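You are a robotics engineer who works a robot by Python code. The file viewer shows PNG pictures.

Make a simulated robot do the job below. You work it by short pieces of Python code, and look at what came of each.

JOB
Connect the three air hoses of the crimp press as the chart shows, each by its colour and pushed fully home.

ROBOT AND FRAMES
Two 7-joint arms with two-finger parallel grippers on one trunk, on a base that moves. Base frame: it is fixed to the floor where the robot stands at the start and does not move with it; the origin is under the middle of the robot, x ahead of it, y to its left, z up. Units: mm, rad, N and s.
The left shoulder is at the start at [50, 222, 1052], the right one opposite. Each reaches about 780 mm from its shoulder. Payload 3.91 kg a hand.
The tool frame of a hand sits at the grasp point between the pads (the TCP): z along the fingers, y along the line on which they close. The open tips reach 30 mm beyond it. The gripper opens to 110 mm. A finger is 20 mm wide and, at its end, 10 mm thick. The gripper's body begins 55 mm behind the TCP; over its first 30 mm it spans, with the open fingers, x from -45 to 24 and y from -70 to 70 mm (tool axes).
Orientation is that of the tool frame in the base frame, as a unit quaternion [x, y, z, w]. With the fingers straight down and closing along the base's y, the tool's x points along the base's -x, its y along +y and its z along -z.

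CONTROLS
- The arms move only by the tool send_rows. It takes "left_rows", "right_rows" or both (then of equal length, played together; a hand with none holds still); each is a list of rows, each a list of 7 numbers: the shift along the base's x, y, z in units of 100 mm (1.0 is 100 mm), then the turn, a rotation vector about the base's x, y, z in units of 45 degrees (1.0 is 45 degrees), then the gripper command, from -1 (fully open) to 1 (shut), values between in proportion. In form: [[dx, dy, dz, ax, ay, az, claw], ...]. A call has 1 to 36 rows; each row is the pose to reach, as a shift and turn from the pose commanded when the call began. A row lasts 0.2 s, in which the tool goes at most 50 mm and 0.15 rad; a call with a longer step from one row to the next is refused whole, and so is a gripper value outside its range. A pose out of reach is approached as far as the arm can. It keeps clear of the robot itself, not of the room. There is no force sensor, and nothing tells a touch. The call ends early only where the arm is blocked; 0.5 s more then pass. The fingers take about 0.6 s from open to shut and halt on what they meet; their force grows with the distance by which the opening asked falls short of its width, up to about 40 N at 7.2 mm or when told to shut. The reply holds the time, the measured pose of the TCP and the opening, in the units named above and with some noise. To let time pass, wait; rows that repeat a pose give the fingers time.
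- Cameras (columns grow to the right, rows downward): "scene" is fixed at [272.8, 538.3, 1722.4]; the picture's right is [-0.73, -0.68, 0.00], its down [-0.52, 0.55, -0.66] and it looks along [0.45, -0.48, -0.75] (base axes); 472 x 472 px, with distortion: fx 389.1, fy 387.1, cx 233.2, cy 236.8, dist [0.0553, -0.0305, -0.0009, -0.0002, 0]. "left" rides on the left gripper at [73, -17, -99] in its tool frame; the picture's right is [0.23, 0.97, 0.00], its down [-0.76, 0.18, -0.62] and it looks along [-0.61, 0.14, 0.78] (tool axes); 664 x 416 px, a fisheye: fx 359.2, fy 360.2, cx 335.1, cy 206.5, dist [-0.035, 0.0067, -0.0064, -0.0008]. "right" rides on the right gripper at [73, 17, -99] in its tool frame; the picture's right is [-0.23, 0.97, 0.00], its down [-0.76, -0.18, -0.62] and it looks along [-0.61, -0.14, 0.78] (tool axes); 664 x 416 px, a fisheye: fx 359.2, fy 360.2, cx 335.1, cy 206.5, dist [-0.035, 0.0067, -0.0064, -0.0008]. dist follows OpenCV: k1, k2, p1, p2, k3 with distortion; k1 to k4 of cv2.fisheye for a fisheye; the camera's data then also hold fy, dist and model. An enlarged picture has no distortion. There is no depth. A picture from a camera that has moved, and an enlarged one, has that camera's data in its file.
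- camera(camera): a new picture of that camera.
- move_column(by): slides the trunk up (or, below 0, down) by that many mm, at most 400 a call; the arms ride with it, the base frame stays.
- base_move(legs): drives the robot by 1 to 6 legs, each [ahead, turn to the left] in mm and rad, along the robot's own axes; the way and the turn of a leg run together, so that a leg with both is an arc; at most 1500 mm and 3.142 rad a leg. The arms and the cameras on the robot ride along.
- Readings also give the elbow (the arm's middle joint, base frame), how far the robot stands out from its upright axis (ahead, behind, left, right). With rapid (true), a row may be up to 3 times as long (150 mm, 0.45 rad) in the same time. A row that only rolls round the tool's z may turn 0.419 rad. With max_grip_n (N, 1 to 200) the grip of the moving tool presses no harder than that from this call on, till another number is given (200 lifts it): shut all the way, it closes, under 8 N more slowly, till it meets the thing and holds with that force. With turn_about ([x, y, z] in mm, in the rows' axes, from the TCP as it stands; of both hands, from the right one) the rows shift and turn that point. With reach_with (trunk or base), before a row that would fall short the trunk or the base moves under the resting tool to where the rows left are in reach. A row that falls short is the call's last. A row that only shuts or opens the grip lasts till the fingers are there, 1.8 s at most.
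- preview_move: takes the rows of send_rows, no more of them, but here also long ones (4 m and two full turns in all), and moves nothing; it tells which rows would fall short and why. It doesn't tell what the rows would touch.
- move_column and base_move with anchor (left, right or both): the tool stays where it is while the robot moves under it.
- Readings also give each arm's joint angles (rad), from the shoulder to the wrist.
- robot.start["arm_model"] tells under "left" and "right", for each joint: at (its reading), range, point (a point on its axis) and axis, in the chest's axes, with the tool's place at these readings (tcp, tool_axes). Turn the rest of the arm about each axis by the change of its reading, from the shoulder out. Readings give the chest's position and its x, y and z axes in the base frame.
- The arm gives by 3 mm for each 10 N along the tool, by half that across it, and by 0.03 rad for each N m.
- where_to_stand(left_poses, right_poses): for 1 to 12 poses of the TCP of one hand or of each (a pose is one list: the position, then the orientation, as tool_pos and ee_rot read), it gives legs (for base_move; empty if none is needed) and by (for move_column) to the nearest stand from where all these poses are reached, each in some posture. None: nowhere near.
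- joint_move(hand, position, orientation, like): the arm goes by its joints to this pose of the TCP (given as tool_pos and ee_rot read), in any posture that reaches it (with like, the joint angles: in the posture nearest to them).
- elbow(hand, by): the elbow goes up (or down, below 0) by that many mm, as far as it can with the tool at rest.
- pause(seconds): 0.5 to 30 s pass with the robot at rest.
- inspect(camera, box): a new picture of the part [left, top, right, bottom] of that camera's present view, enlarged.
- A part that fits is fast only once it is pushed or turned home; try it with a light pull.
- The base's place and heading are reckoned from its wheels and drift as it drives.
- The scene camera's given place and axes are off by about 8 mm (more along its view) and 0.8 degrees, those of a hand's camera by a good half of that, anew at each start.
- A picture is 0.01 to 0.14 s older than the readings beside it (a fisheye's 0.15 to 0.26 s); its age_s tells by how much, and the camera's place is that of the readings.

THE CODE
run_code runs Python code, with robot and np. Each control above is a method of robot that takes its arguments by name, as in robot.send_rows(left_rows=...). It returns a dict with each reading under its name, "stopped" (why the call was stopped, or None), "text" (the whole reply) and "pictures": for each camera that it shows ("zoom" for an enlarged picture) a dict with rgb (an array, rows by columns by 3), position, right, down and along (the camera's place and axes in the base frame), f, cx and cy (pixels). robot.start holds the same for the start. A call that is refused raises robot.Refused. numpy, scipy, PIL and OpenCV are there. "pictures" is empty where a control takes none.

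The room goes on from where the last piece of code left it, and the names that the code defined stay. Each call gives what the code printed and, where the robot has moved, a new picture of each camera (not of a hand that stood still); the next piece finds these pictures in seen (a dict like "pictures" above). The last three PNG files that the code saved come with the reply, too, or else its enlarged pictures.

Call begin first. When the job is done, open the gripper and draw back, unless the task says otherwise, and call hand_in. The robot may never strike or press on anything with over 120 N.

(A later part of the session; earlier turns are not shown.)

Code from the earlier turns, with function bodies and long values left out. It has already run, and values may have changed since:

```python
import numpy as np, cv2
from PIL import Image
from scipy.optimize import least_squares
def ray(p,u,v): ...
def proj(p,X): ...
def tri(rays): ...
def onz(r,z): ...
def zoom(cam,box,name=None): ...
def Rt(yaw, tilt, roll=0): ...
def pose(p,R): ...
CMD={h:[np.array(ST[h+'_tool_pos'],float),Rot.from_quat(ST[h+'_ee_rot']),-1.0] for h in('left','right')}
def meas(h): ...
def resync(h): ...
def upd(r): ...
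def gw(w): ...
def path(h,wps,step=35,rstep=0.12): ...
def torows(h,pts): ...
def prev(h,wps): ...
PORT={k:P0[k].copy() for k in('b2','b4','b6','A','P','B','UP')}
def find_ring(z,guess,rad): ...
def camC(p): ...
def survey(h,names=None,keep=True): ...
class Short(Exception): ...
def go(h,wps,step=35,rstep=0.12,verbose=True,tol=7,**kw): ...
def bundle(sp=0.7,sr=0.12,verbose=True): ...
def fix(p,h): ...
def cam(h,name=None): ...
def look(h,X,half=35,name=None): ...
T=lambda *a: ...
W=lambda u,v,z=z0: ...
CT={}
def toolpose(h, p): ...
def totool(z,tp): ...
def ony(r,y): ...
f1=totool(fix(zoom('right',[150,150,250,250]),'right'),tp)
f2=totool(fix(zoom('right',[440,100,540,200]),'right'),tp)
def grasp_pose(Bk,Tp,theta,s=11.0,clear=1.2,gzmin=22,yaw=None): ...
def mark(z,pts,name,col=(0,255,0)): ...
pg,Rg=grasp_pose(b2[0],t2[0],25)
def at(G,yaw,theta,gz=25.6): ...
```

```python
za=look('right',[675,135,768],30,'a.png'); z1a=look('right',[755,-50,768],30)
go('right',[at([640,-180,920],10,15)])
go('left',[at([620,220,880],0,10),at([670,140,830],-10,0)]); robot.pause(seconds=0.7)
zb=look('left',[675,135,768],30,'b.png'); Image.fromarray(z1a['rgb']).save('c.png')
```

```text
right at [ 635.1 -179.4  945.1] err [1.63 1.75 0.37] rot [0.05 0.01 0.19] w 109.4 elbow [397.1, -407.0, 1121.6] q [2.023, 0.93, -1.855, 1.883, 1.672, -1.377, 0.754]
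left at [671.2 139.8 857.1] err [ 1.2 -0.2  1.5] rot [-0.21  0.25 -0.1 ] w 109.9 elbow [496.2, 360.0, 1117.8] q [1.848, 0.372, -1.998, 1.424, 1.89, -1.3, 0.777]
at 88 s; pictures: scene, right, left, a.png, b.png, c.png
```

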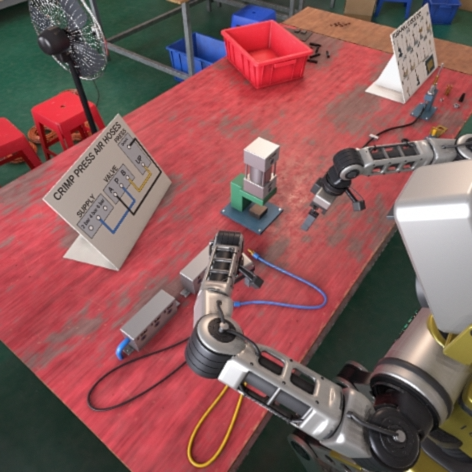

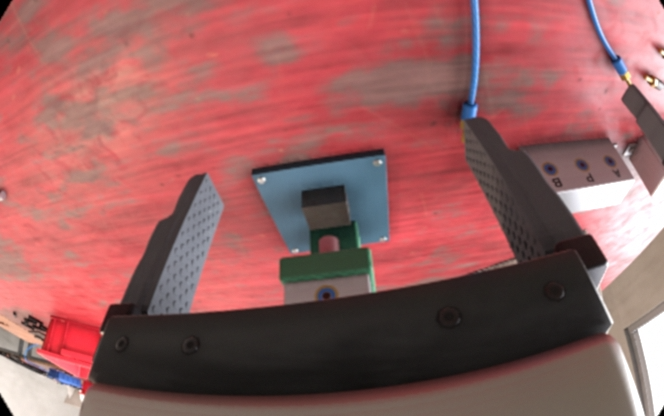

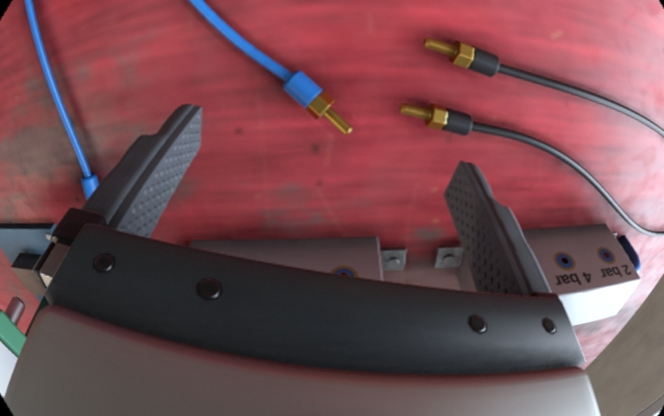

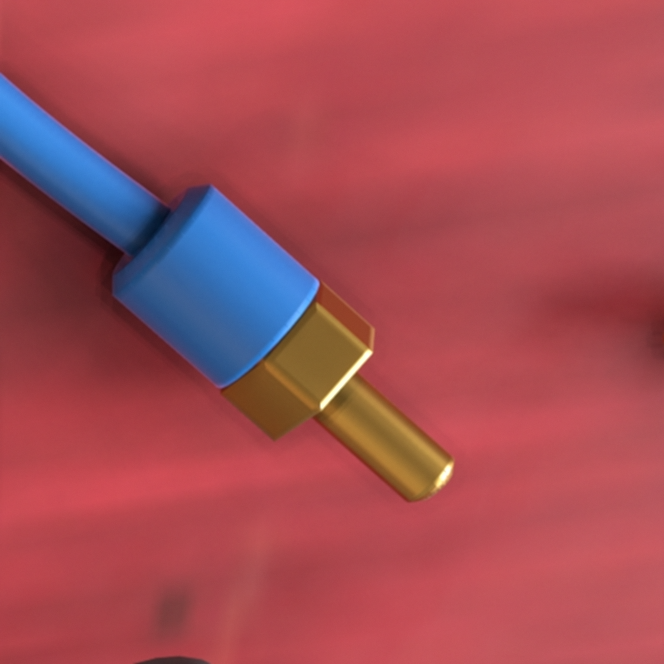

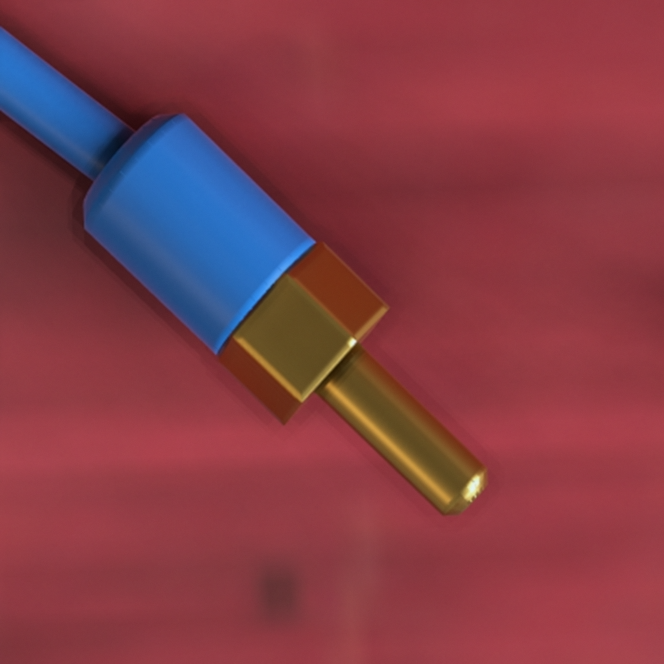

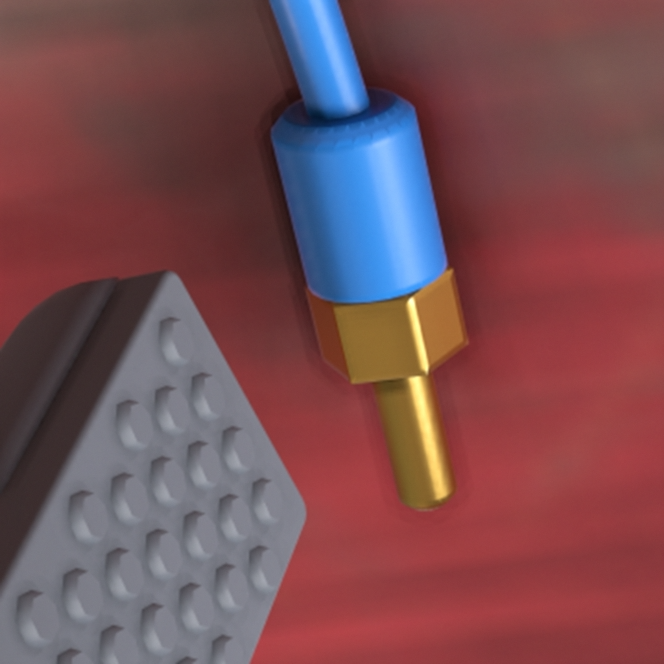

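```python
from scipy.ndimage import map_coordinates
DIM=dict(rs=7.0,ls=17.0,lh=26.0,rt=3.1,L=43.5)
def axis(yaw,pitch):
    y,p=np.radians([yaw,pitch]); return np.array([np.cos(y)*np.cos(p),np.sin(y)*np.cos(p),np.sin(p)])
def yp(a): a=a/np.linalg.norm(a); return np.degrees([np.arctan2(a[1],a[0]),np.arcsin(a[2])])
def model_pts(o,Bk,a,D,parts='abcde'):
    # returns 3d contour points, and a second point along the outward normal
    w=o-Bk; e1=w-(w@a)*a; rho=np.linalg.norm(e1); e1/=rho; e2=np.cross(a,e1); P=[];N=[]
    def sil(s0,s1,r,n):
        c=r/rho; sn=np.sqrt(1-c*c)
        for sg in(1,-1):
            nn=c*e1+sg*sn*e2
            for s in np.linspace(s0,s1,n): P.append(Bk+s*a+r*nn); N.append(nn)
    def arc(s,r,ts,sgn):
        for t in np.radians(ts):
            P.append(Bk+s*a+r*(np.cos(t)*e1+np.sin(t)*e2)); N.append(sgn*a)
    if 'a' in parts: sil(3,D['ls']-1.5,D['rs'],10)
    if 'b' in parts: sil(D['lh']+5,D['L']-2.5,D['rt'],10)
    if 'c' in parts: arc(D['ls'],D['rs'],np.linspace(-50,50,10),1)
    if 'd' in parts:
        behind=(w@a-D['L'])<0
        cs=abs(w@a-D['L'])/np.hypot(rho,w@a-D['L'])
        ts=np.linspace(-35,35,6)+(0 if behind else 180)
        if cs<0.72: arc(D['L'],D['rt']-1.1,ts,1)
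        else: arc(D['L']-1.1,D['rt'],ts,1)
    return np.array(P),np.array(N)
def draw_plug(z,Bk,a,name=None,D=None,extra=(),im=None):
    D=D or DIM; im=z['rgb'].copy() if im is None else im
    e1=np.cross(a,[0,0,1.]);e1/=np.linalg.norm(e1);e2=np.cross(a,e1); t=np.linspace(0,2*np.pi,24,endpoint=False)
    for s,r in[(0,2.8),(1.5,D['rs']),(D['ls'],D['rs']),(D['lh'],D['rt']),(D['L'],D['rt']-1.1)]:
        for u,v in proj(z,Bk+s*a+r*(np.outer(np.cos(t),e1)+np.outer(np.sin(t),e2))): cv2.circle(im,(int(round(u)),int(round(v))),1,(0,255,0),-1)
    P,N=model_pts(z['position'],Bk,a,D,'ab')
    for u,v in proj(z,P): cv2.circle(im,(int(round(u)),int(round(v))),1,(255,255,255),-1)
    for X in extra:
        u,v=proj(z,X)[0]; cv2.drawMarker(im,(int(round(u)),int(round(v))),(0,255,255),cv2.MARKER_CROSS,12,1)
    if name: Image.fromarray(im).save(name)
    return im
def edge_search(lab,uv,n,k):
    ts=np.arange(-k-1,k+1.01,0.5); tang=np.stack([-n[:,1],n[:,0]],1); prof=0
    for dt in(-2,0,2):
        q=uv[:,None,:]+ts[None,:,None]*n[:,None,:]+dt*tang[:,None,:]
        prof=prof+np.stack([map_coordinates(lab[...,c],[q[...,1],q[...,0]],order=1,mode='nearest') for c in range(3)],-1)/3
    g=np.linalg.norm(prof[:,4:]-prof[:,:-4],axis=2); tt=ts[2:-2]
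    i=np.argmax(g*(1-0.4*(tt/k)**2),1); return uv+tt[i][:,None]*n,g[np.arange(len(i)),i]
def fit_plug(zs,Bk,a,parts=None,ks=(9,6,4,3),free=False,D=None):
    D=dict(D or DIM); parts=parts or['abcd']*len(zs)
    labs=[cv2.GaussianBlur(cv2.cvtColor(z['rgb'],cv2.COLOR_RGB2LAB).astype(np.float32)*[0.4,1,1],(0,0),1.2) for z in zs]
    keys=['rs','ls','rt','L'] if free else []
    keys=[k for k in keys if k!='ls']
    x=np.concatenate([Bk,yp(a),[D[k] for k in keys],np.zeros(3*(len(zs)-1))]); nb=5+len(keys)
    def un(x):
        d=dict(D); d.update(zip(keys,x[5:nb])); return x[:3],axis(*x[3:5]),d,np.vstack([np.zeros(3),x[nb:].reshape(-1,3)])
    for k in ks:
        B,a,d,off=un(x); tg=[]
        for z,lab,pt,of in zip(zs,labs,parts,off):
            P,N=model_pts(z['position'],B+of,a,d,pt); uv=proj(z,P); n=proj(z,P+0.1*N)-uv; n/=np.linalg.norm(n,axis=1)[:,None]
            e,g=edge_search(lab,uv,n,k); tg.append((e,n,np.clip(g/8,0,1)))
        def res(x):
            B,a,d,off=un(x); out=[]
            for z,(e,n,w),pt,of in zip(zs,tg,parts,off):
                P,_=model_pts(z['position'],B+of,a,d,pt); out.append(((proj(z,P)-e)*n).sum(1)*w)
            return np.concatenate(out+[x[nb:]*1.0])
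        s=least_squares(res,x,loss='cauchy',f_scale=1.0); x=s.x
    B,a,d,off=un(x)
    print('fit back',B,'tip',B+d['L']*a,'yaw,pitch',yp(a),'med res',round(float(np.median(np.abs(s.fun))),2),'off',off[1:].ravel(),{k:round(float(d[k]),2) for k in keys})
    return B,a,d,off
def init2(za,ba,ta,zb,bb,tb):
    B=T((za,*ba),(zb,*bb)); Tp=T((za,*ta),(zb,*tb)); a=Tp[0]-B[0]; print('init',B,Tp,np.linalg.norm(a),yp(a)); return B[0],a/np.linalg.norm(a)
B,a=init2(za,(151,232),(438,487),zb,(116,158),(475,497))
B,a,d,off=fit_plug([za,zb],B,a,ks=(14,9,6,4,3),free=True)
draw_plug(za,B,a,'a.png',d); draw_plug(zb,B+off[1],a,'b.png',d);
```

```text
init (array([657.65, 114.49, 769.88]), [0.7108589276492929, 0.7108589276493253]) (array([683.82, 148.9 , 780.58]), [0.7680807764329836, 0.7680807764331044]) 44.53706355598795 [52.73 13.9 ]
fit back [658.83 115.53 769.26] tip [684.16 148.74 781.07] yaw,pitch [52.66 15.78] med res 0.02 off [-0.61 -0.23 -1.22] {'rs': 6.87, 'rt': 3.0, 'L': 43.41}
at 88 s; pictures: a.png, b.png
```

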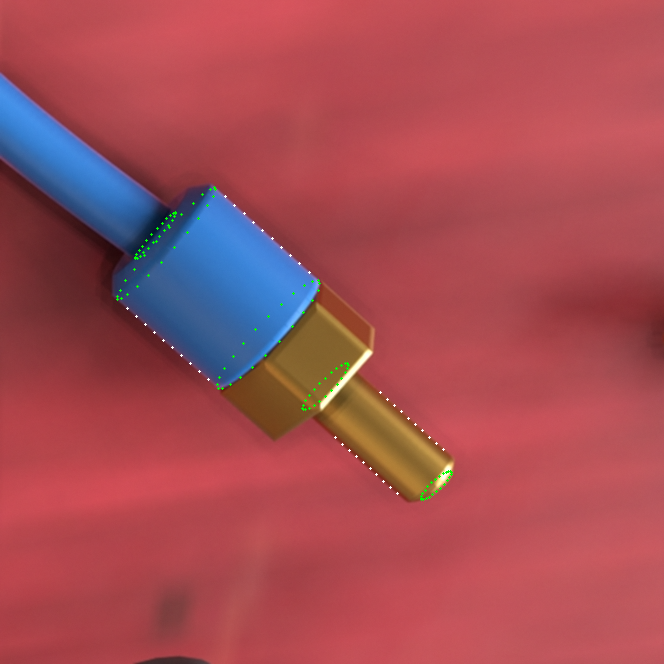

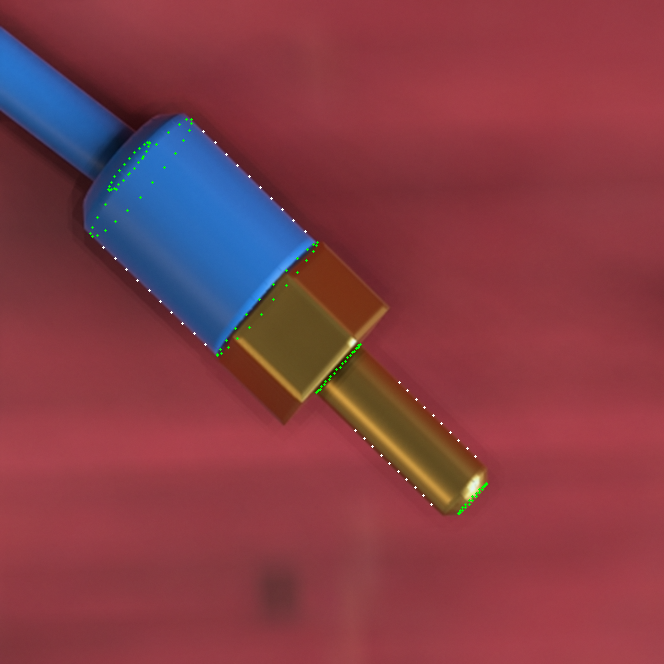

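```python
DIM=dict(rs=7.0,ls=17.4,lh=26.0,rt=3.05,L=44.2)
for z_ in(za,zb): fit_plug([z_],B,a,ks=(9,6,4,3))
B,a,d,off=fit_plug([za,zb],B,a,ks=(9,6,4,3))
B=B+off[1]/2
pg,Rg=grasp_pose(B,B+44*a,36,s=11.5)
prev('left',[(pg+[0,0,60],Rg),(pg,Rg)])
go('left',[(pg+[0,0,60],Rg,gw(32)),(pg+[0,0,22],Rg)]); robot.pause(seconds=0.6)
zc=look('left',B+20*a,32); B3,a3,_,off=fit_plug([zb,zc],B,a,ks=(16,9,6,4,3)); draw_plug(zc,B3+off[1],a3,'a.png'); zoom('scene',[170,220,330,380],'b.png');
```

```text
fit back [659.58 116.86 765.56] tip [685.35 150.63 777.78] yaw,pitch [52.65 16.05] med res 0.04 off [] {}
fit back [659.55 114.92 764.23] tip [685.02 148.71 777.02] yaw,pitch [52.99 16.82] med res 0.01 off [] {}
fit back [659.61 116.87 765.52] tip [685.36 150.66 777.71] yaw,pitch [52.7  16.01] med res 0.04 off [-0.41 -1.99 -0.59] {}
yaw 52.7 pitch 16.0 G [666.1  124.67 768.4 ] gz 27.1
every row is in reach
left at [657.4 111.4 814.7] err [ 0.96 -0.58  2.35] rot [-0.04 -0.12 -0.2 ] w 32.0 elbow [506.3, 249.8, 1127.7] q [1.887, 0.0, -2.231, 1.536, 1.487, -1.395, 2.412]
fit back [659.33 114.91 764.57] tip [685.07 148.65 776.92] yaw,pitch [52.67 16.22] med res 0.07 off [2.11 2.16 0.6 ] {}
at 92 s; pictures: scene, left, a.png, b.png
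```

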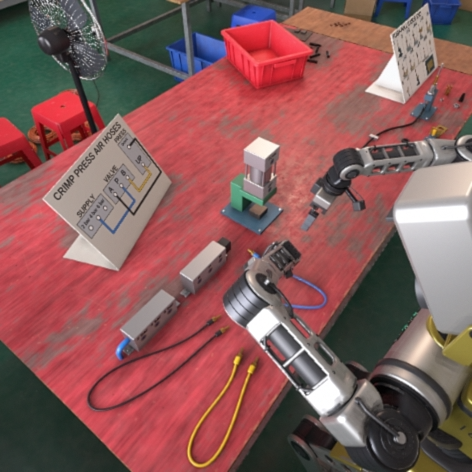

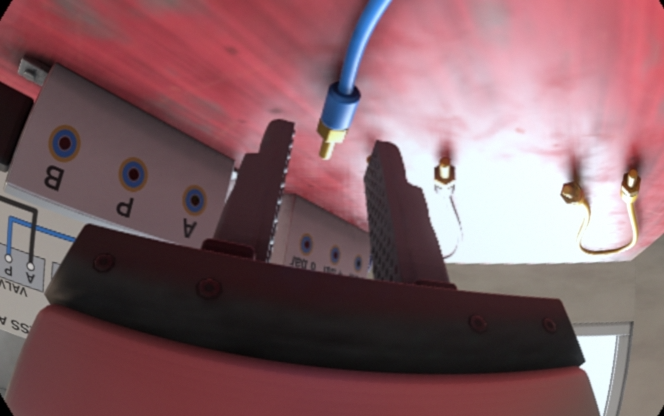

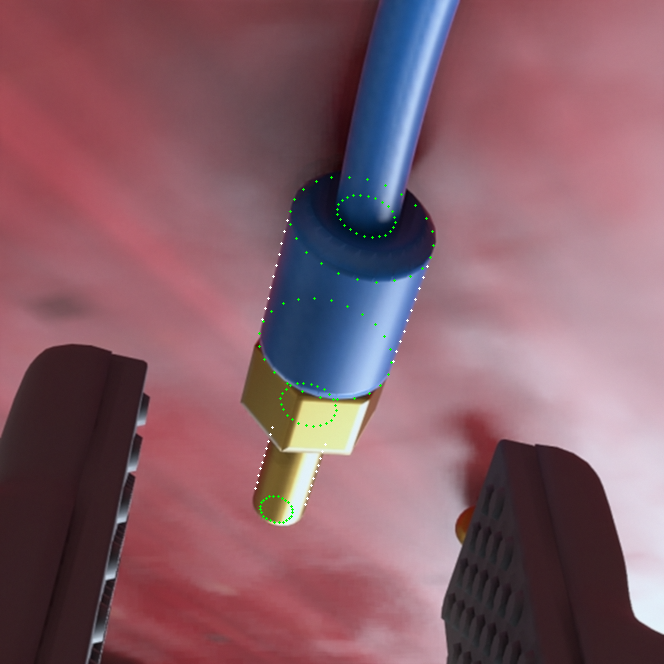

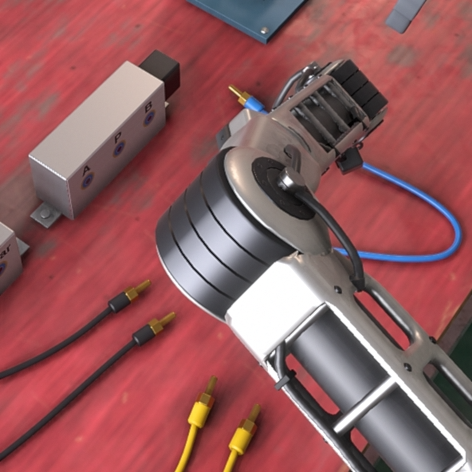

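```python
tp=toolpose('left',cam('left')); zt=totool(zc,tp)
def fingerfit(obs):
    def res(x):
        return np.concatenate([(proj(z,np.array([sx*9.6,sy*(w/2+x[3]),30])-x[:3])[0]-uv)*130/z['f'] for z,sx,sy,w,uv in obs]+[x[:3]*0.1])
    s=least_squares(res,np.zeros(4)); print(s.x,s.fun); return s.x[:3]
dl=fingerfit([(zt,1,-1,32,(147,361)),(zt,1,1,32,(502,438)),(zt,-1,1,32,(442,618))])
dr=fingerfit([(f1,1,-1,110,(401,179)),(f1,-1,-1,110,(509,372)),(f2,1,1,110,(151,200)),(f2,-1,1,110,(148,412))])
```

```text
[-1.54  1.43  4.88  0.22] [-0.04  0.21  0.01  0.24  0.05 -0.52 -0.15  0.14  0.49]
[ 0.37 -0.83  0.44  0.7 ] [ 0.01 -0.02 -0.05 -0.12 -0.04  0.04  0.07  0.09  0.04 -0.08  0.04]
at 92 s; pictures: none, as the robot has not moved
```

```python
CT['right']=(CT['right'][0]+dr,CT['right'][1]); CT['left']=(CT['left'][0]+np.array([0.5,0.8,1.0]),CT['left'][1])
def plug_in_tool(h,Bw,aw):
    tp=toolpose(h,cam(h)); Bt=tp[1].inv().apply(Bw-tp[0]); at_=tp[1].inv().apply(aw)
    print('in tool: back',Bt,'G',Bt+11.5*at_,'axis',at_,'tau',round(np.degrees(np.arcsin(at_[2])),1)); return Bt,at_
Bt,at_=plug_in_tool('left',B3+off[1],a3)
# move so that G comes to (0,0,gz)
sh=CMD['left'][1].apply(Bt+11.5*at_-[0,0,27.1]); print(sh)
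p1=CMD['left'][0]+sh
go('left',[(p1+[0,0,8],None),(p1,None)],step=10); robot.pause(seconds=0.5)
look('left',B3+20*a3,32,'a.png')
go('left',[(None,None,1.0)],max_grip_n=200); robot.pause(seconds=0.5)
go('left',[(p1+[0,0,45],None)],step=15); robot.pause(seconds=0.6)
def held(h,Bt,at_,name='h.png',parts='abcd',ks=(16,9,6,4,3)):
    tp=toolpose(h,cam(h)); Bw=tp[0]+tp[1].apply(Bt); aw=tp[1].apply(at_)
    z=look(h,Bw+20*aw,30); Bw,aw,_,_=fit_plug([z],Bw,aw,parts=[parts],ks=ks); draw_plug(z,Bw,aw,name)
    return plug_in_tool(h,Bw,aw)+(z,)
Bt,at_,z=held('left',np.array([0,0,27.1])-11.5*at_,at_,'b.png')
```

```text
in tool: back [22.46  0.52 43.88] G [11.64  0.54 47.78] axis [-0.94  0.    0.34] tau 19.8
[  1.23   2.5  -23.57]
left at [657.1 116.4 790.8] err [-0.57  1.91  2.02] rot [-0.04 -0.12 -0.2 ] w 32.3 elbow [508.0, 254.8, 1101.1] q [1.805, 0.014, -2.218, 1.511, 1.41, -1.407, 2.426]
left at [656.7 116.3 790.7] err [-0.97  1.81  1.92] rot [ 0.08 -0.1  -0.12] w 13.3 elbow [508.0, 254.8, 1101.1] q [1.805, 0.012, -2.218, 1.511, 1.412, -1.408, 2.426]
left at [659.2 116.1 835. ] err [1.53 1.61 1.22] rot [ 0.01  0.03 -0.15] w 13.3 elbow [508.7, 265.2, 1127.3] q [1.888, 0.051, -2.154, 1.552, 1.461, -1.47, 2.377]
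fit back [662.08 121.63 807.53] tip [688.7  154.48 820.41] yaw,pitch [50.99 16.95] med res 0.48 off [] {}
in tool: back [ 8.85  1.44 26.71] G [-2.01  1.17 30.47] axis [-0.94 -0.02  0.33] tau 19.1
at 96 s; pictures: scene, left, a.png, b.png
```

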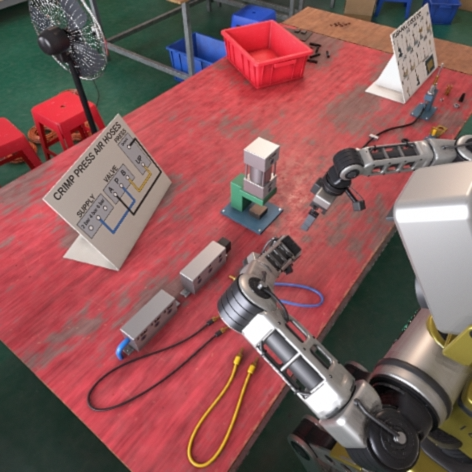

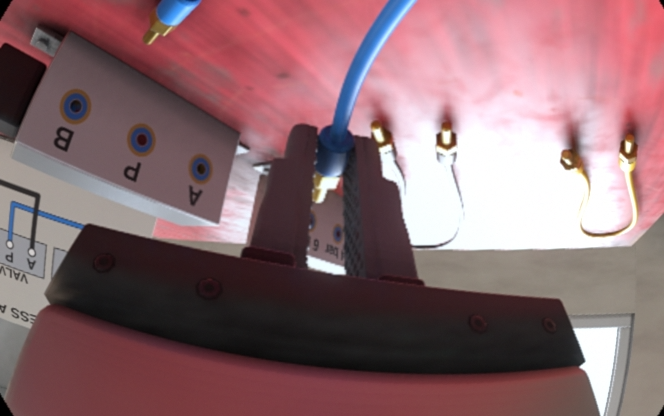

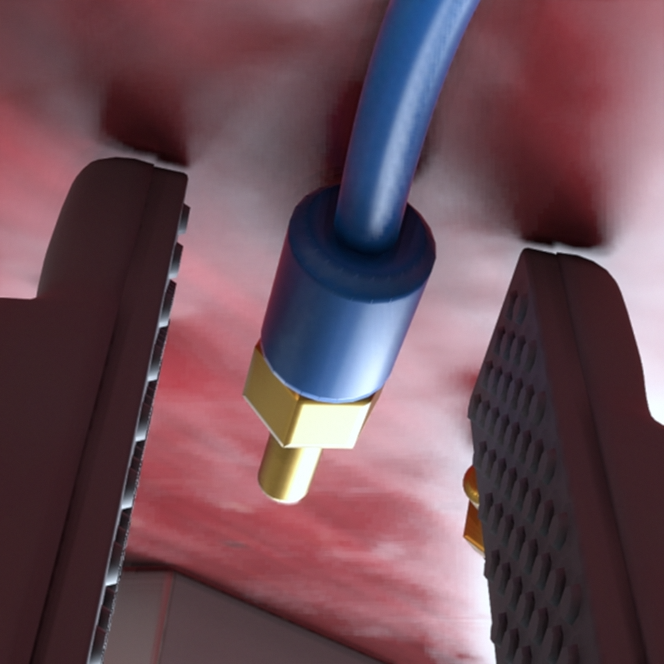

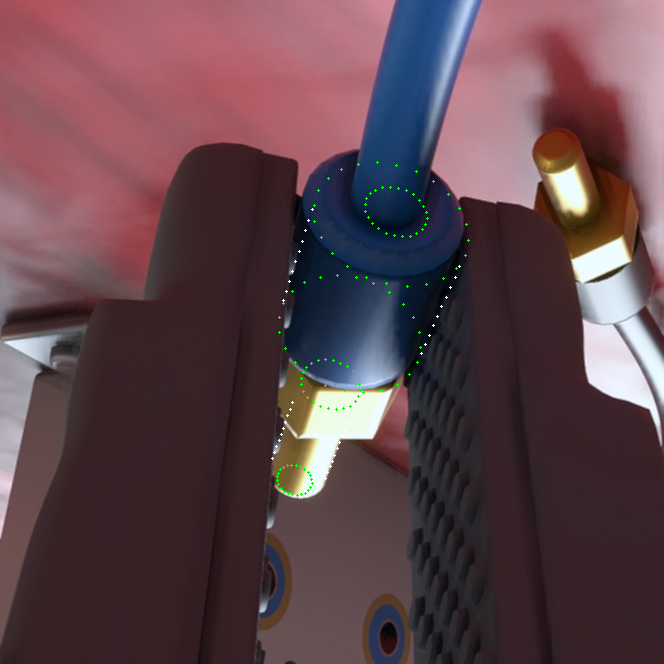

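```python
NY=5.8; NRM=axis(NY,0)
go('left',[at([680,160,850],42,30,29),at([690,250,860],22,22,29),at(PORT['b4']-65*NRM+[0,0,40],NY,19,29)],step=18,rstep=0.08); robot.pause(seconds=0.7)
zoom('scene',[120,220,320,420],'b.png');
```

```text
left at [689.7 317.1 868.7] err [-0.31  1.25  1.91] rot [-0.12  0.09 -0.24] w 13.3 elbow [408.0, 485.6, 1117.1] q [1.993, 0.876, -2.142, 1.719, 1.538, -1.091, 0.932]
at 100 s; pictures: scene, left, b.png
```

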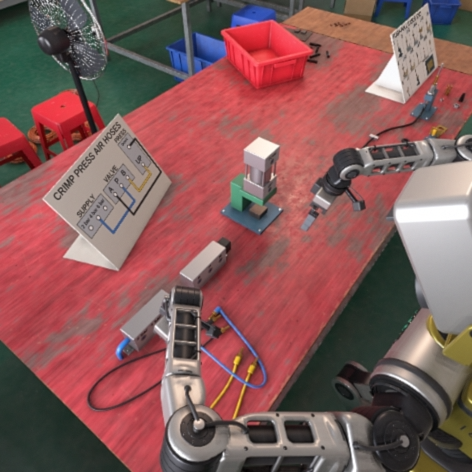

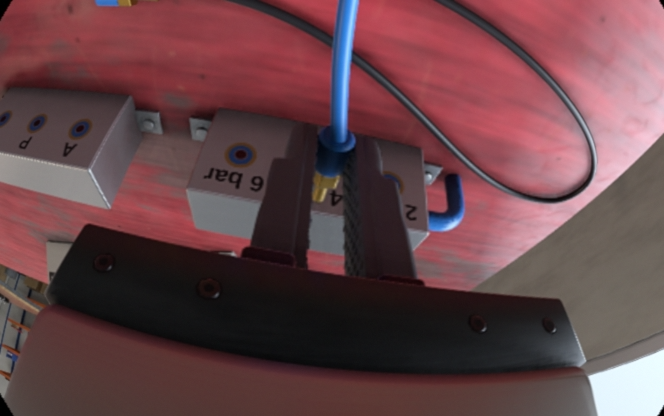

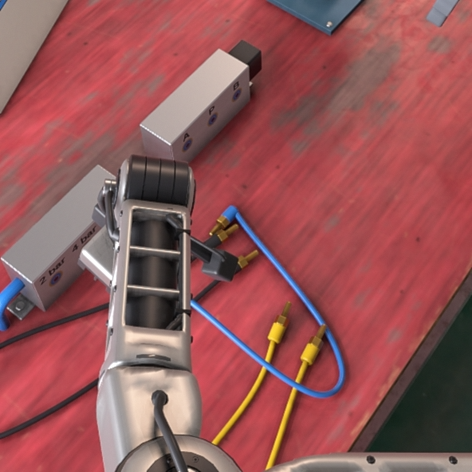

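```python
prev('left',[at([690,320,1000],NY,19,29),at([680,340,1120],NY,19,29),at([640,500,1120],NY,19,29)])
go('left',[at([690,320,1000],NY,19,29),at([680,340,1100],NY,19,29)],step=18); robot.pause(seconds=1.5)
zoom('scene',[60,180,320,440],'b.png');
```

```text
every row is in reach
left at [ 671.8  339.3 1129.2] err [1.19 0.25 1.78] rot [-0.14  0.09 -0.13] w 13.3 elbow [378.3, 465.4, 1203.3] q [2.386, 0.796, -1.927, 1.391, 1.873, -1.649, 0.637]
at 105 s; pictures: scene, left, b.png
```

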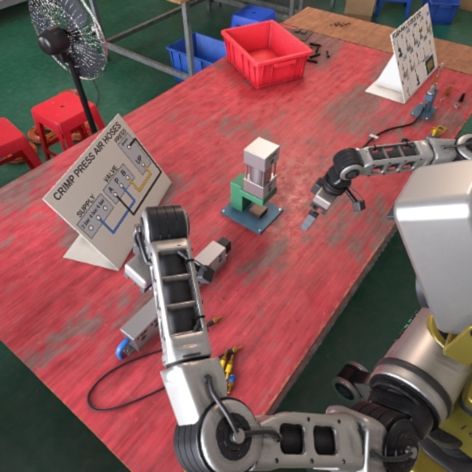

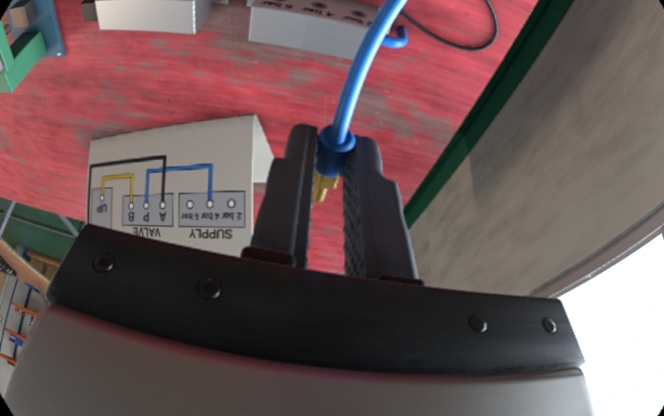

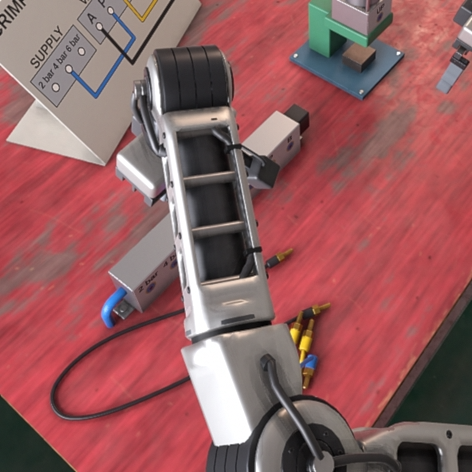

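```python
go('right',[at([560,-80,960],50,25),at([540,20,930],80,35)]); robot.pause(seconds=0.8)
p=cam('right'); Image.fromarray(p['rgb'][::-1,::-1]).resize((1328,832)).save('a.png')
look('right',[550,250,800],130,'b.png');
```

```text
right at [537.3   4.9 948.6] err [-0.15 -0.64 -2.37] rot [-0.08 -0.29 -0.13] w 109.4 elbow [430.4, -375.9, 1106.7] q [1.857, 0.799, -1.674, 2.149, 1.833, -0.941, -0.075]
at 109 s; pictures: scene, right, a.png, b.png
```

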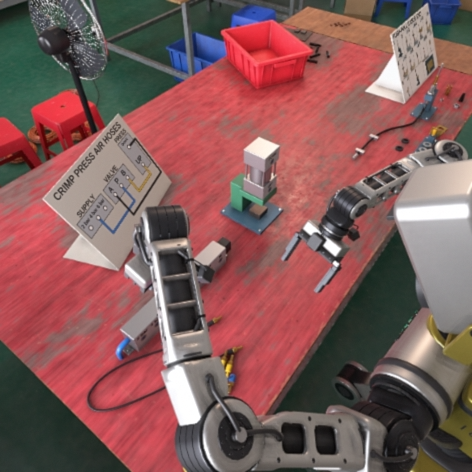

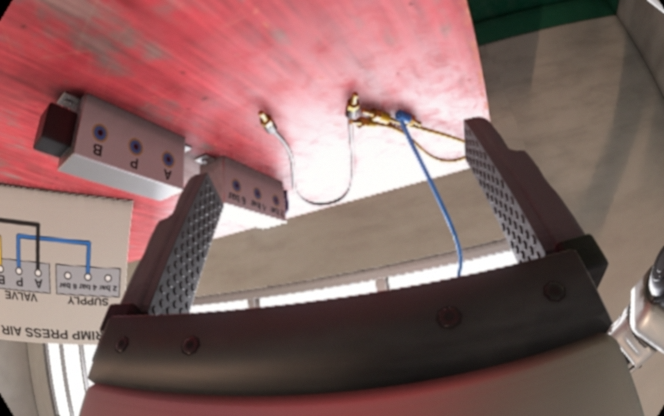

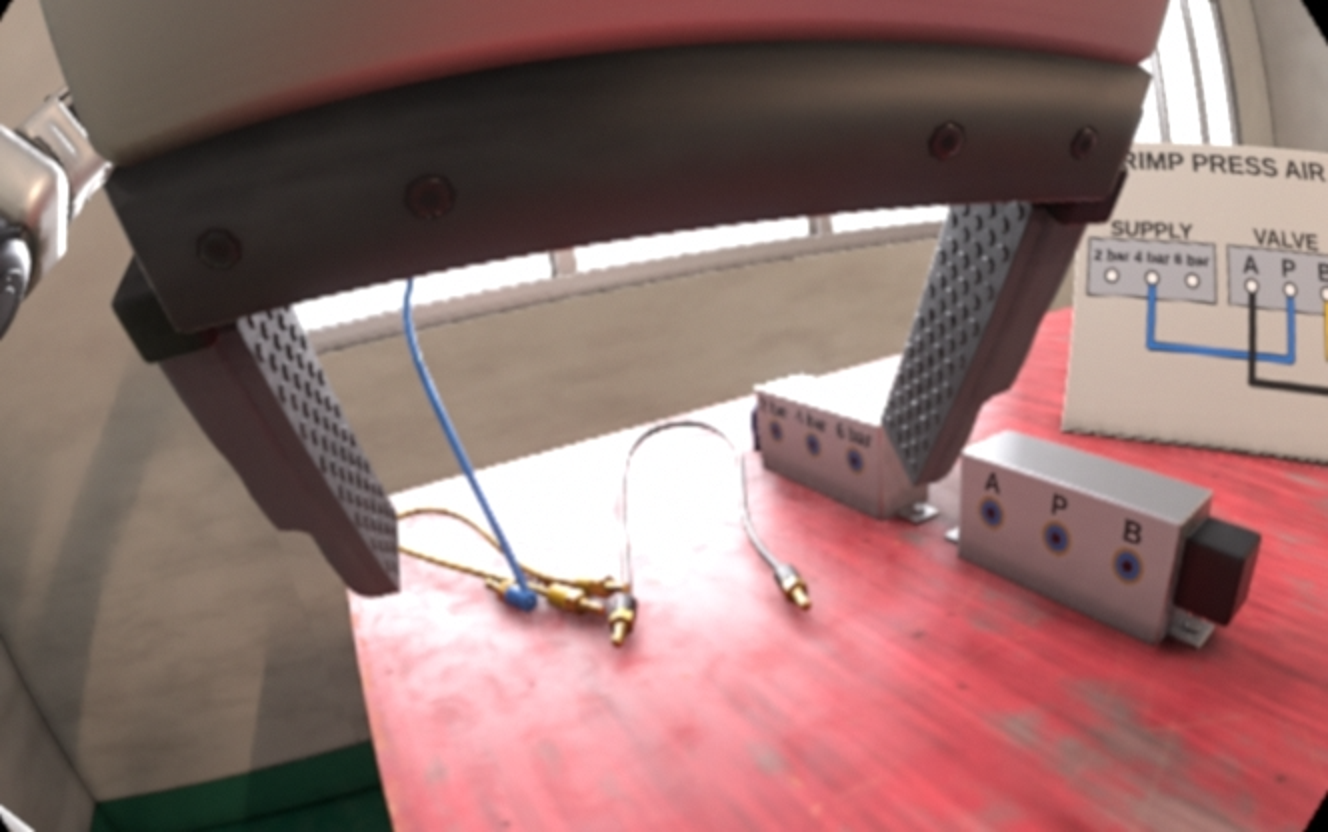

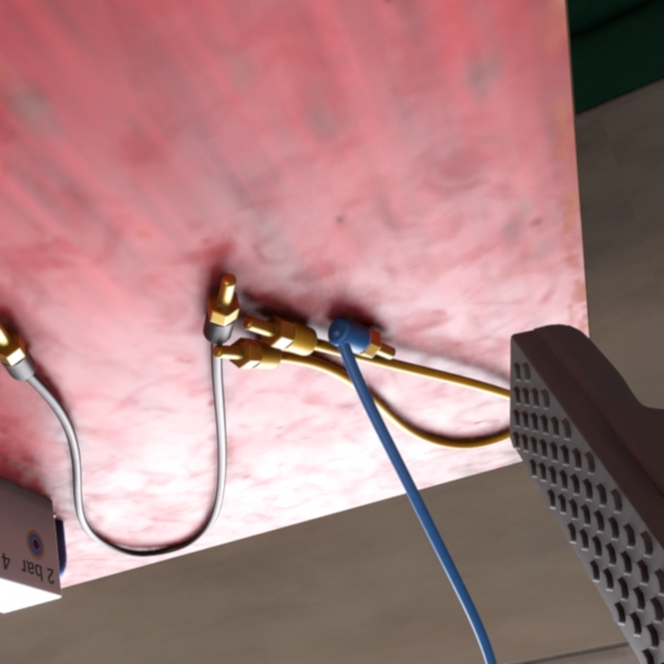

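```python
W1=[at([650,340,1190],NY,30,29),at([640,360,1260],NY,40,29),at([660,540,1260],NY,40,29)]
prev('left',W1)
go('left',W1[:2],step=15); robot.pause(seconds=1.5)
look('right',[520,250,830],130,'a.png')
```

```text
every row is in reach
left at [ 621.9  359.4 1282.9] err [0.45 1.28 0.68] rot [ 0.17  0.09 -0.25] w 13.3 elbow [320.6, 469.2, 1241.4] q [2.686, 0.812, -1.857, 1.353, 1.784, -1.689, 0.579]
at 114 s; pictures: scene, left, a.png
```

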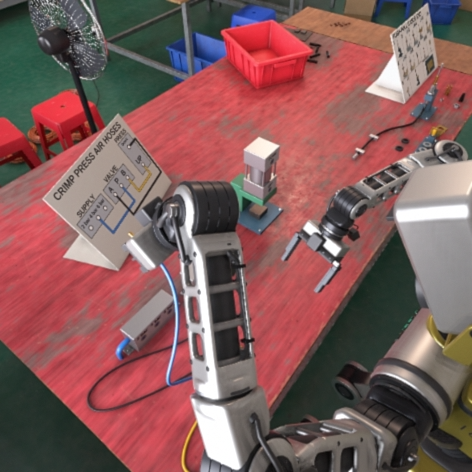

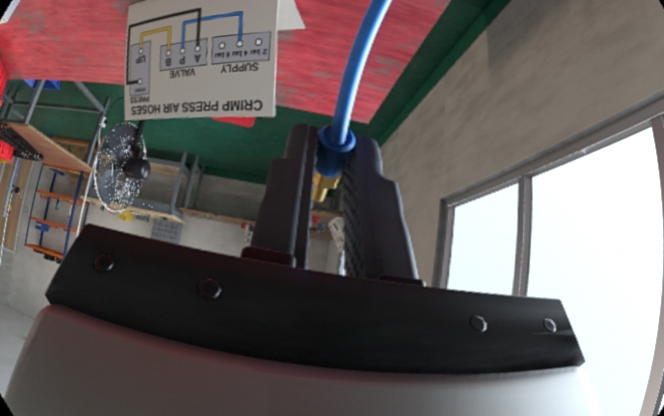

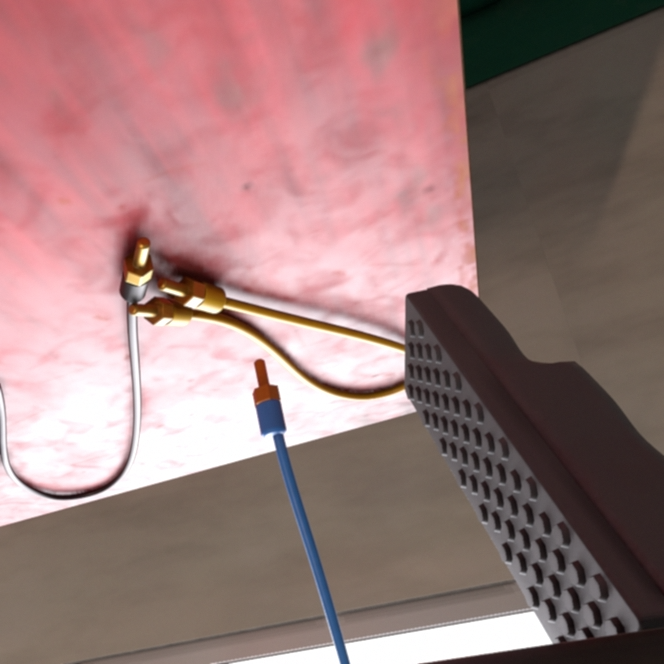

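```python
go('left',W1[2:],step=12)
go('right',[at([540,100,920],20,10),at([540,220,860],-10,-15)]); robot.pause(seconds=1.0)
za=look('right',[545,230,768],55,'a.png'); zoom('scene',[80,280,300,472],'b.png');
```

```text
left at [ 641.4  538.7 1282.6] err [-0.05  0.58  0.38] rot [ 0.17  0.09 -0.25] w 13.3 elbow [331.6, 487.6, 1216.3] q [2.601, 0.89, -1.848, 0.836, 1.669, -1.693, -0.007]
right at [546.8 218.4 885.1] err [ 0.27 -0.45  0.37] rot [-0.14  0.25 -0.05] w 109.4 elbow [485.8, -53.0, 1094.4] q [1.775, -0.365, -1.805, 0.918, 2.173, -1.497, 1.388]
at 122 s; pictures: scene, right, left, a.png, b.png
```

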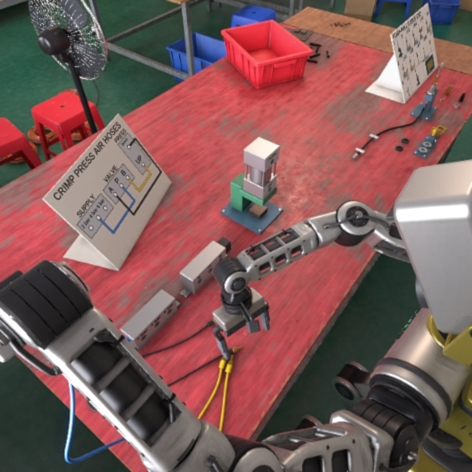

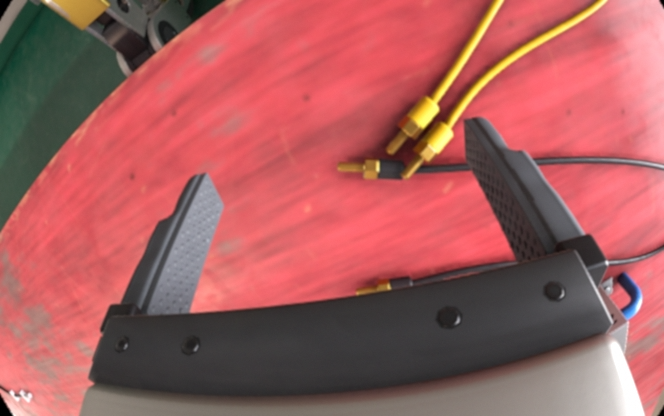

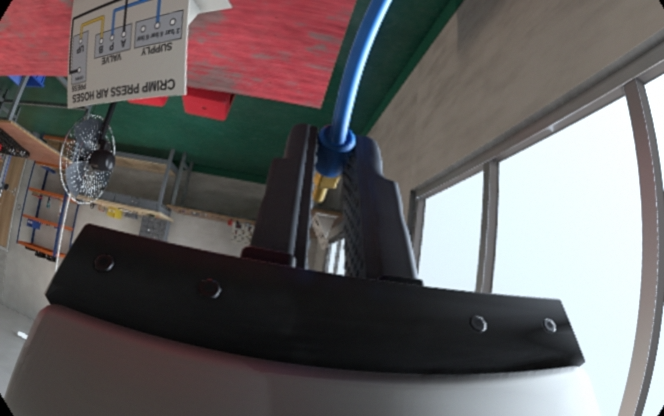

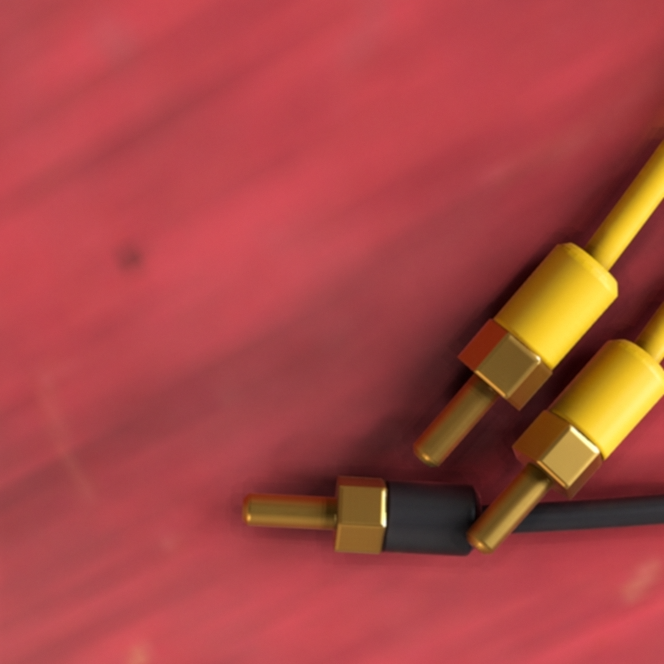

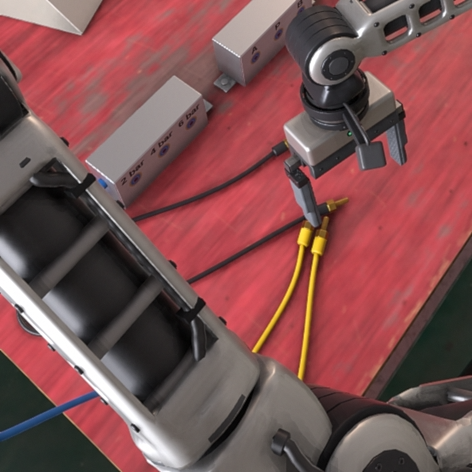

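```python
def init1(z,b,t,zb=766,pitch=None):
    B=onz(ray(z,*b),zb); o,d=ray(z,*t); w=o-B; bb=w@d; disc=bb*bb-(w@w-DIM['L']**2)
    cands=[o+d*(-bb+sg*np.sqrt(max(disc,0))) for sg in(-1,1)]
    if pitch is None: pitch=12
    Tp=onz((o,d),zb+DIM['L']*np.sin(np.radians(pitch))); a=Tp-B
    return B,a/np.linalg.norm(a)
za2=look('right',[545,250,768],45,'c.png')
PL={}
for n,b,t in[('y2',(601,261),(423,459)),('y1',(652,353),(477,547)),('k2',(480,519),(243,511))]:
    B,a=init1(za,b,t); B,a,_,_=fit_plug([za2],B,a,ks=(14,9,6,4,3)); PL[n]=(B,a)
im=za2['rgb'].copy()
for n in PL: im=draw_plug(za2,*PL[n],im=im)
Bm=(PL['y1'][0]+PL['y2'][0])/2; am=PL['y1'][1]+PL['y2'][1]; am/=np.linalg.norm(am)
pg,Rg=grasp_pose(Bm,Bm+am,0,s=5)
for sy in(-1,1):
    q=proj(za2,[pg+Rg.apply([x,sy*y,30]) for x,y in[(-10,20.5),(10,20.5),(10,30.5),(-10,30.5)]]).astype(np.int32); cv2.polylines(im,[q],True,(0,255,255),1)
Image.fromarray(im).save('a.png')
prev('right',[(pg+[0,0,50],Rg),(pg,Rg)])
```

```text
fit back [546.83 279.76 766.62] tip [567.67 241.01 770.84] yaw,pitch [-61.73   5.48] med res 0.06 off [] {}
fit back [565.88 283.49 767.19] tip [585.69 244.82 775.31] yaw,pitch [-62.87  10.59] med res 0.08 off [] {}
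fit back [586.9  243.81 755.37] tip [566.2  205.62 763.52] yaw,pitch [-118.45   10.63] med res 0.4 off [] {}
yaw -62.3 pitch 8.0 G [558.66 277.24 767.6 ] gz 22.6
right hand would fall short: row 1, 2 (row 1: joint 2 at its end (1 is at the shoulder); short by 45.0 mm and 0.541 rad; no clear posture reaches the last pose from here; it does with the tool turned by [0.244, -0.07, 0.0] rad about the base axes; with reach_with the robot looks for a place from which the rows are in reach)
at 122 s; pictures: scene, c.png, a.png
```

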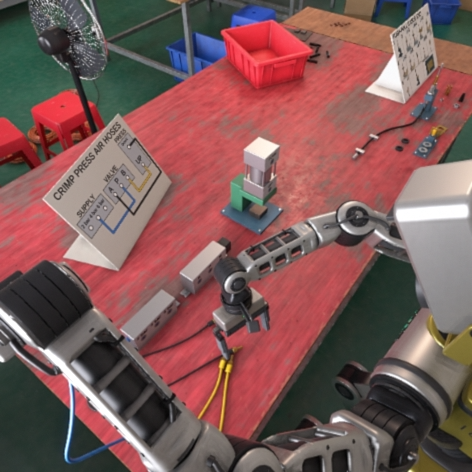

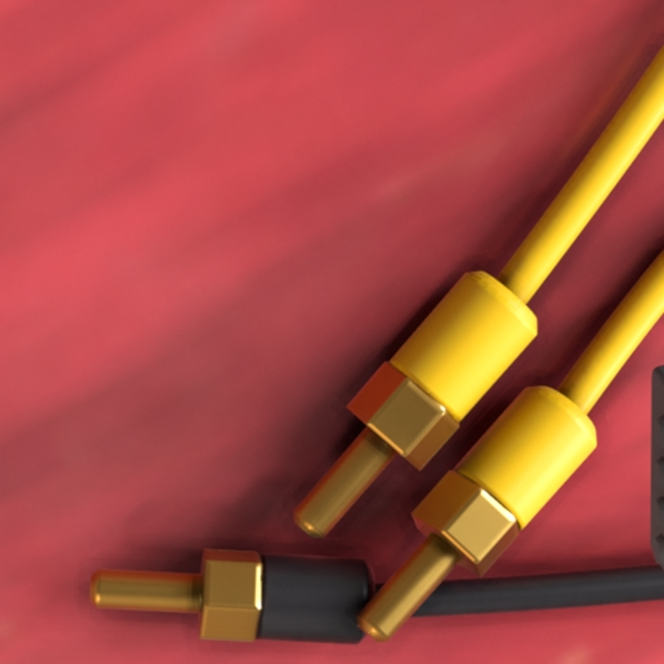

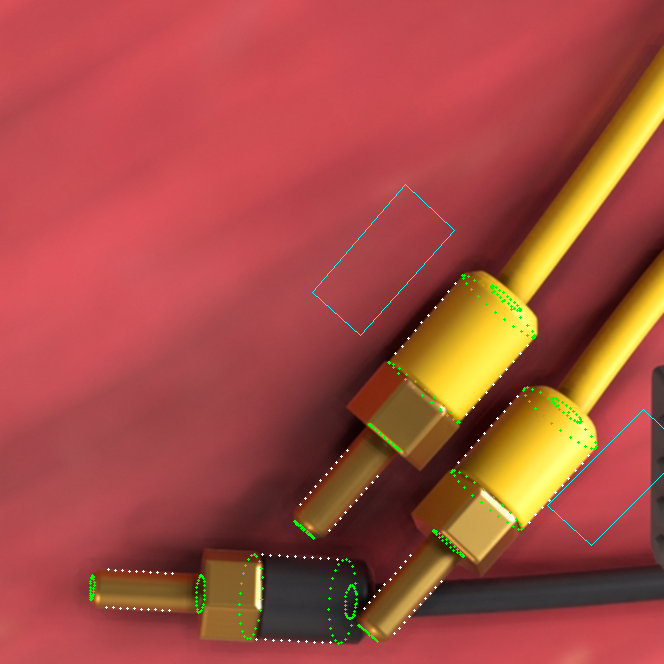

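```python
for th in(-15,-22,-30):
    pg,Rg=grasp_pose(Bm,Bm+am,th,s=7); prev('right',[(pg+[0,0,50],Rg),(pg,Rg),(pg+[0,0,80],Rg)])
```

```text
yaw -62.3 pitch 8.0 G [559.58 275.48 767.88] gz 24.7
every row is in reach
yaw -62.3 pitch 8.0 G [559.58 275.48 767.88] gz 25.8
every row is in reach
yaw -62.3 pitch 8.0 G [559.58 275.48 767.88] gz 26.9
every row is in reach
at 122 s; pictures: scene
```

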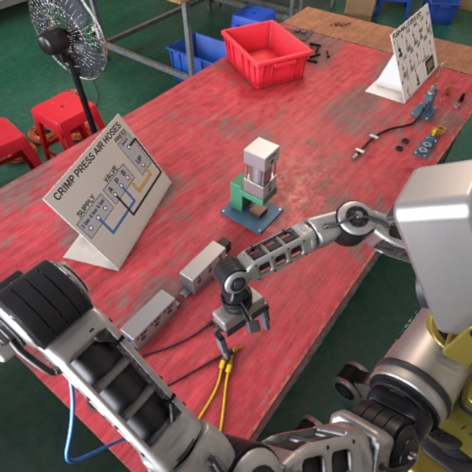

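```python
pg,Rg=grasp_pose(Bm,Bm+am,-18,s=7.5)
go('right',[(pg+[0,0,70],Rg,gw(42)),(pg+[0,0,20],Rg)]); robot.pause(seconds=0.6)
z=look('right',Bm+15*am,45); im=z['rgb'].copy(); tp=toolpose('right',cam('right')); print(tp[0]-pg)
for sy in(-1,1):
    q=proj(z,[tp[0]-[0,0,20]+Rg.apply([x,sy*y,30]) for x,y in[(-10,21),(10,21),(10,31),(-10,31)]]).astype(np.int32); cv2.polylines(im,[q],True,(0,255,255),1)
for n in('y1','y2'): im=draw_plug(z,*PL[n],im=im)
Image.fromarray(im).save('a.png')
```

```text
yaw -62.3 pitch 8.0 G [559.81 275.05 767.95] gz 25.1
right at [563.1 269.5 811.8] err [-0.31  1.32 -0.02] rot [0.19 0.3  0.  ] w 42.4 elbow [482.7, -42.6, 1057.2] q [1.653, -0.408, -1.941, 0.894, 2.149, -1.105, 2.238]
[ 1.81 -1.08 18.57]
at 125 s; pictures: scene, right, a.png
```

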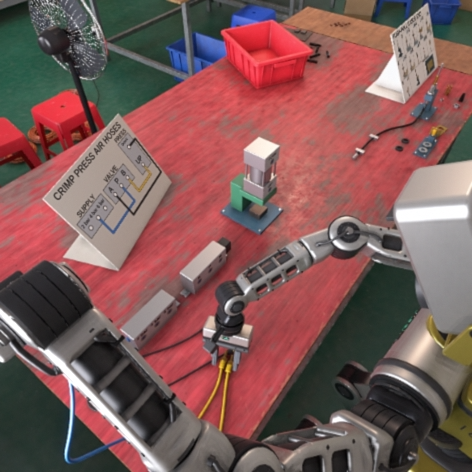

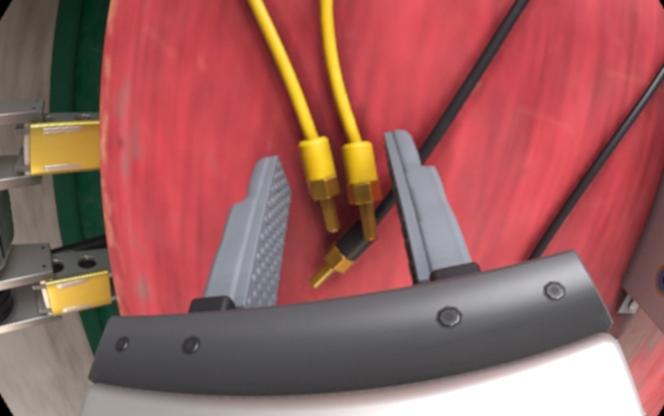

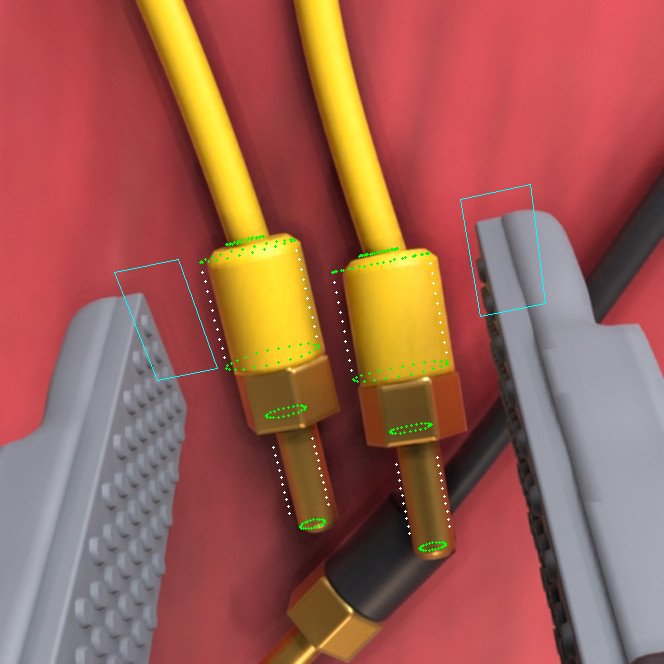

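```python
p1=pg+axis(-62.3,0)*2.5
go('right',[(p1+[0,0,8],None),(p1,None)],step=10)
go('right',[(None,None,1.0)],max_grip_n=20); robot.pause(seconds=0.6)
look('right',Bm+15*am,45,'a.png')
go('right',[(p1+[0,0,20],None),(p1+[-10,-20,70],None)],step=12); robot.pause(seconds=0.6)
zoom('scene',[80,280,300,472],'b.png');
```

```text
right at [566.  265.5 791.4] err [ 1.42 -0.47 -0.42] rot [0.25 0.14 0.08] w 42.2 elbow [482.0, -43.6, 1047.3] q [1.609, -0.408, -1.96, 0.88, 2.126, -1.082, 2.224]
right at [566.2 265.3 790.9] err [ 1.62 -0.67 -0.92] rot [0.08 0.08 0.14] w 28.1 elbow [483.1, -42.3, 1045.9] q [1.609, -0.408, -1.96, 0.881, 2.124, -1.08, 2.225]
right at [555.4 245.3 861.5] err [ 0.82 -0.67 -0.32] rot [0.08 0.08 0.14] w 28.1 elbow [491.5, -73.5, 1101.9] q [1.789, -0.291, -1.881, 1.1, 2.169, -1.117, 2.323]
at 134 s; pictures: scene, right, a.png, b.png
```

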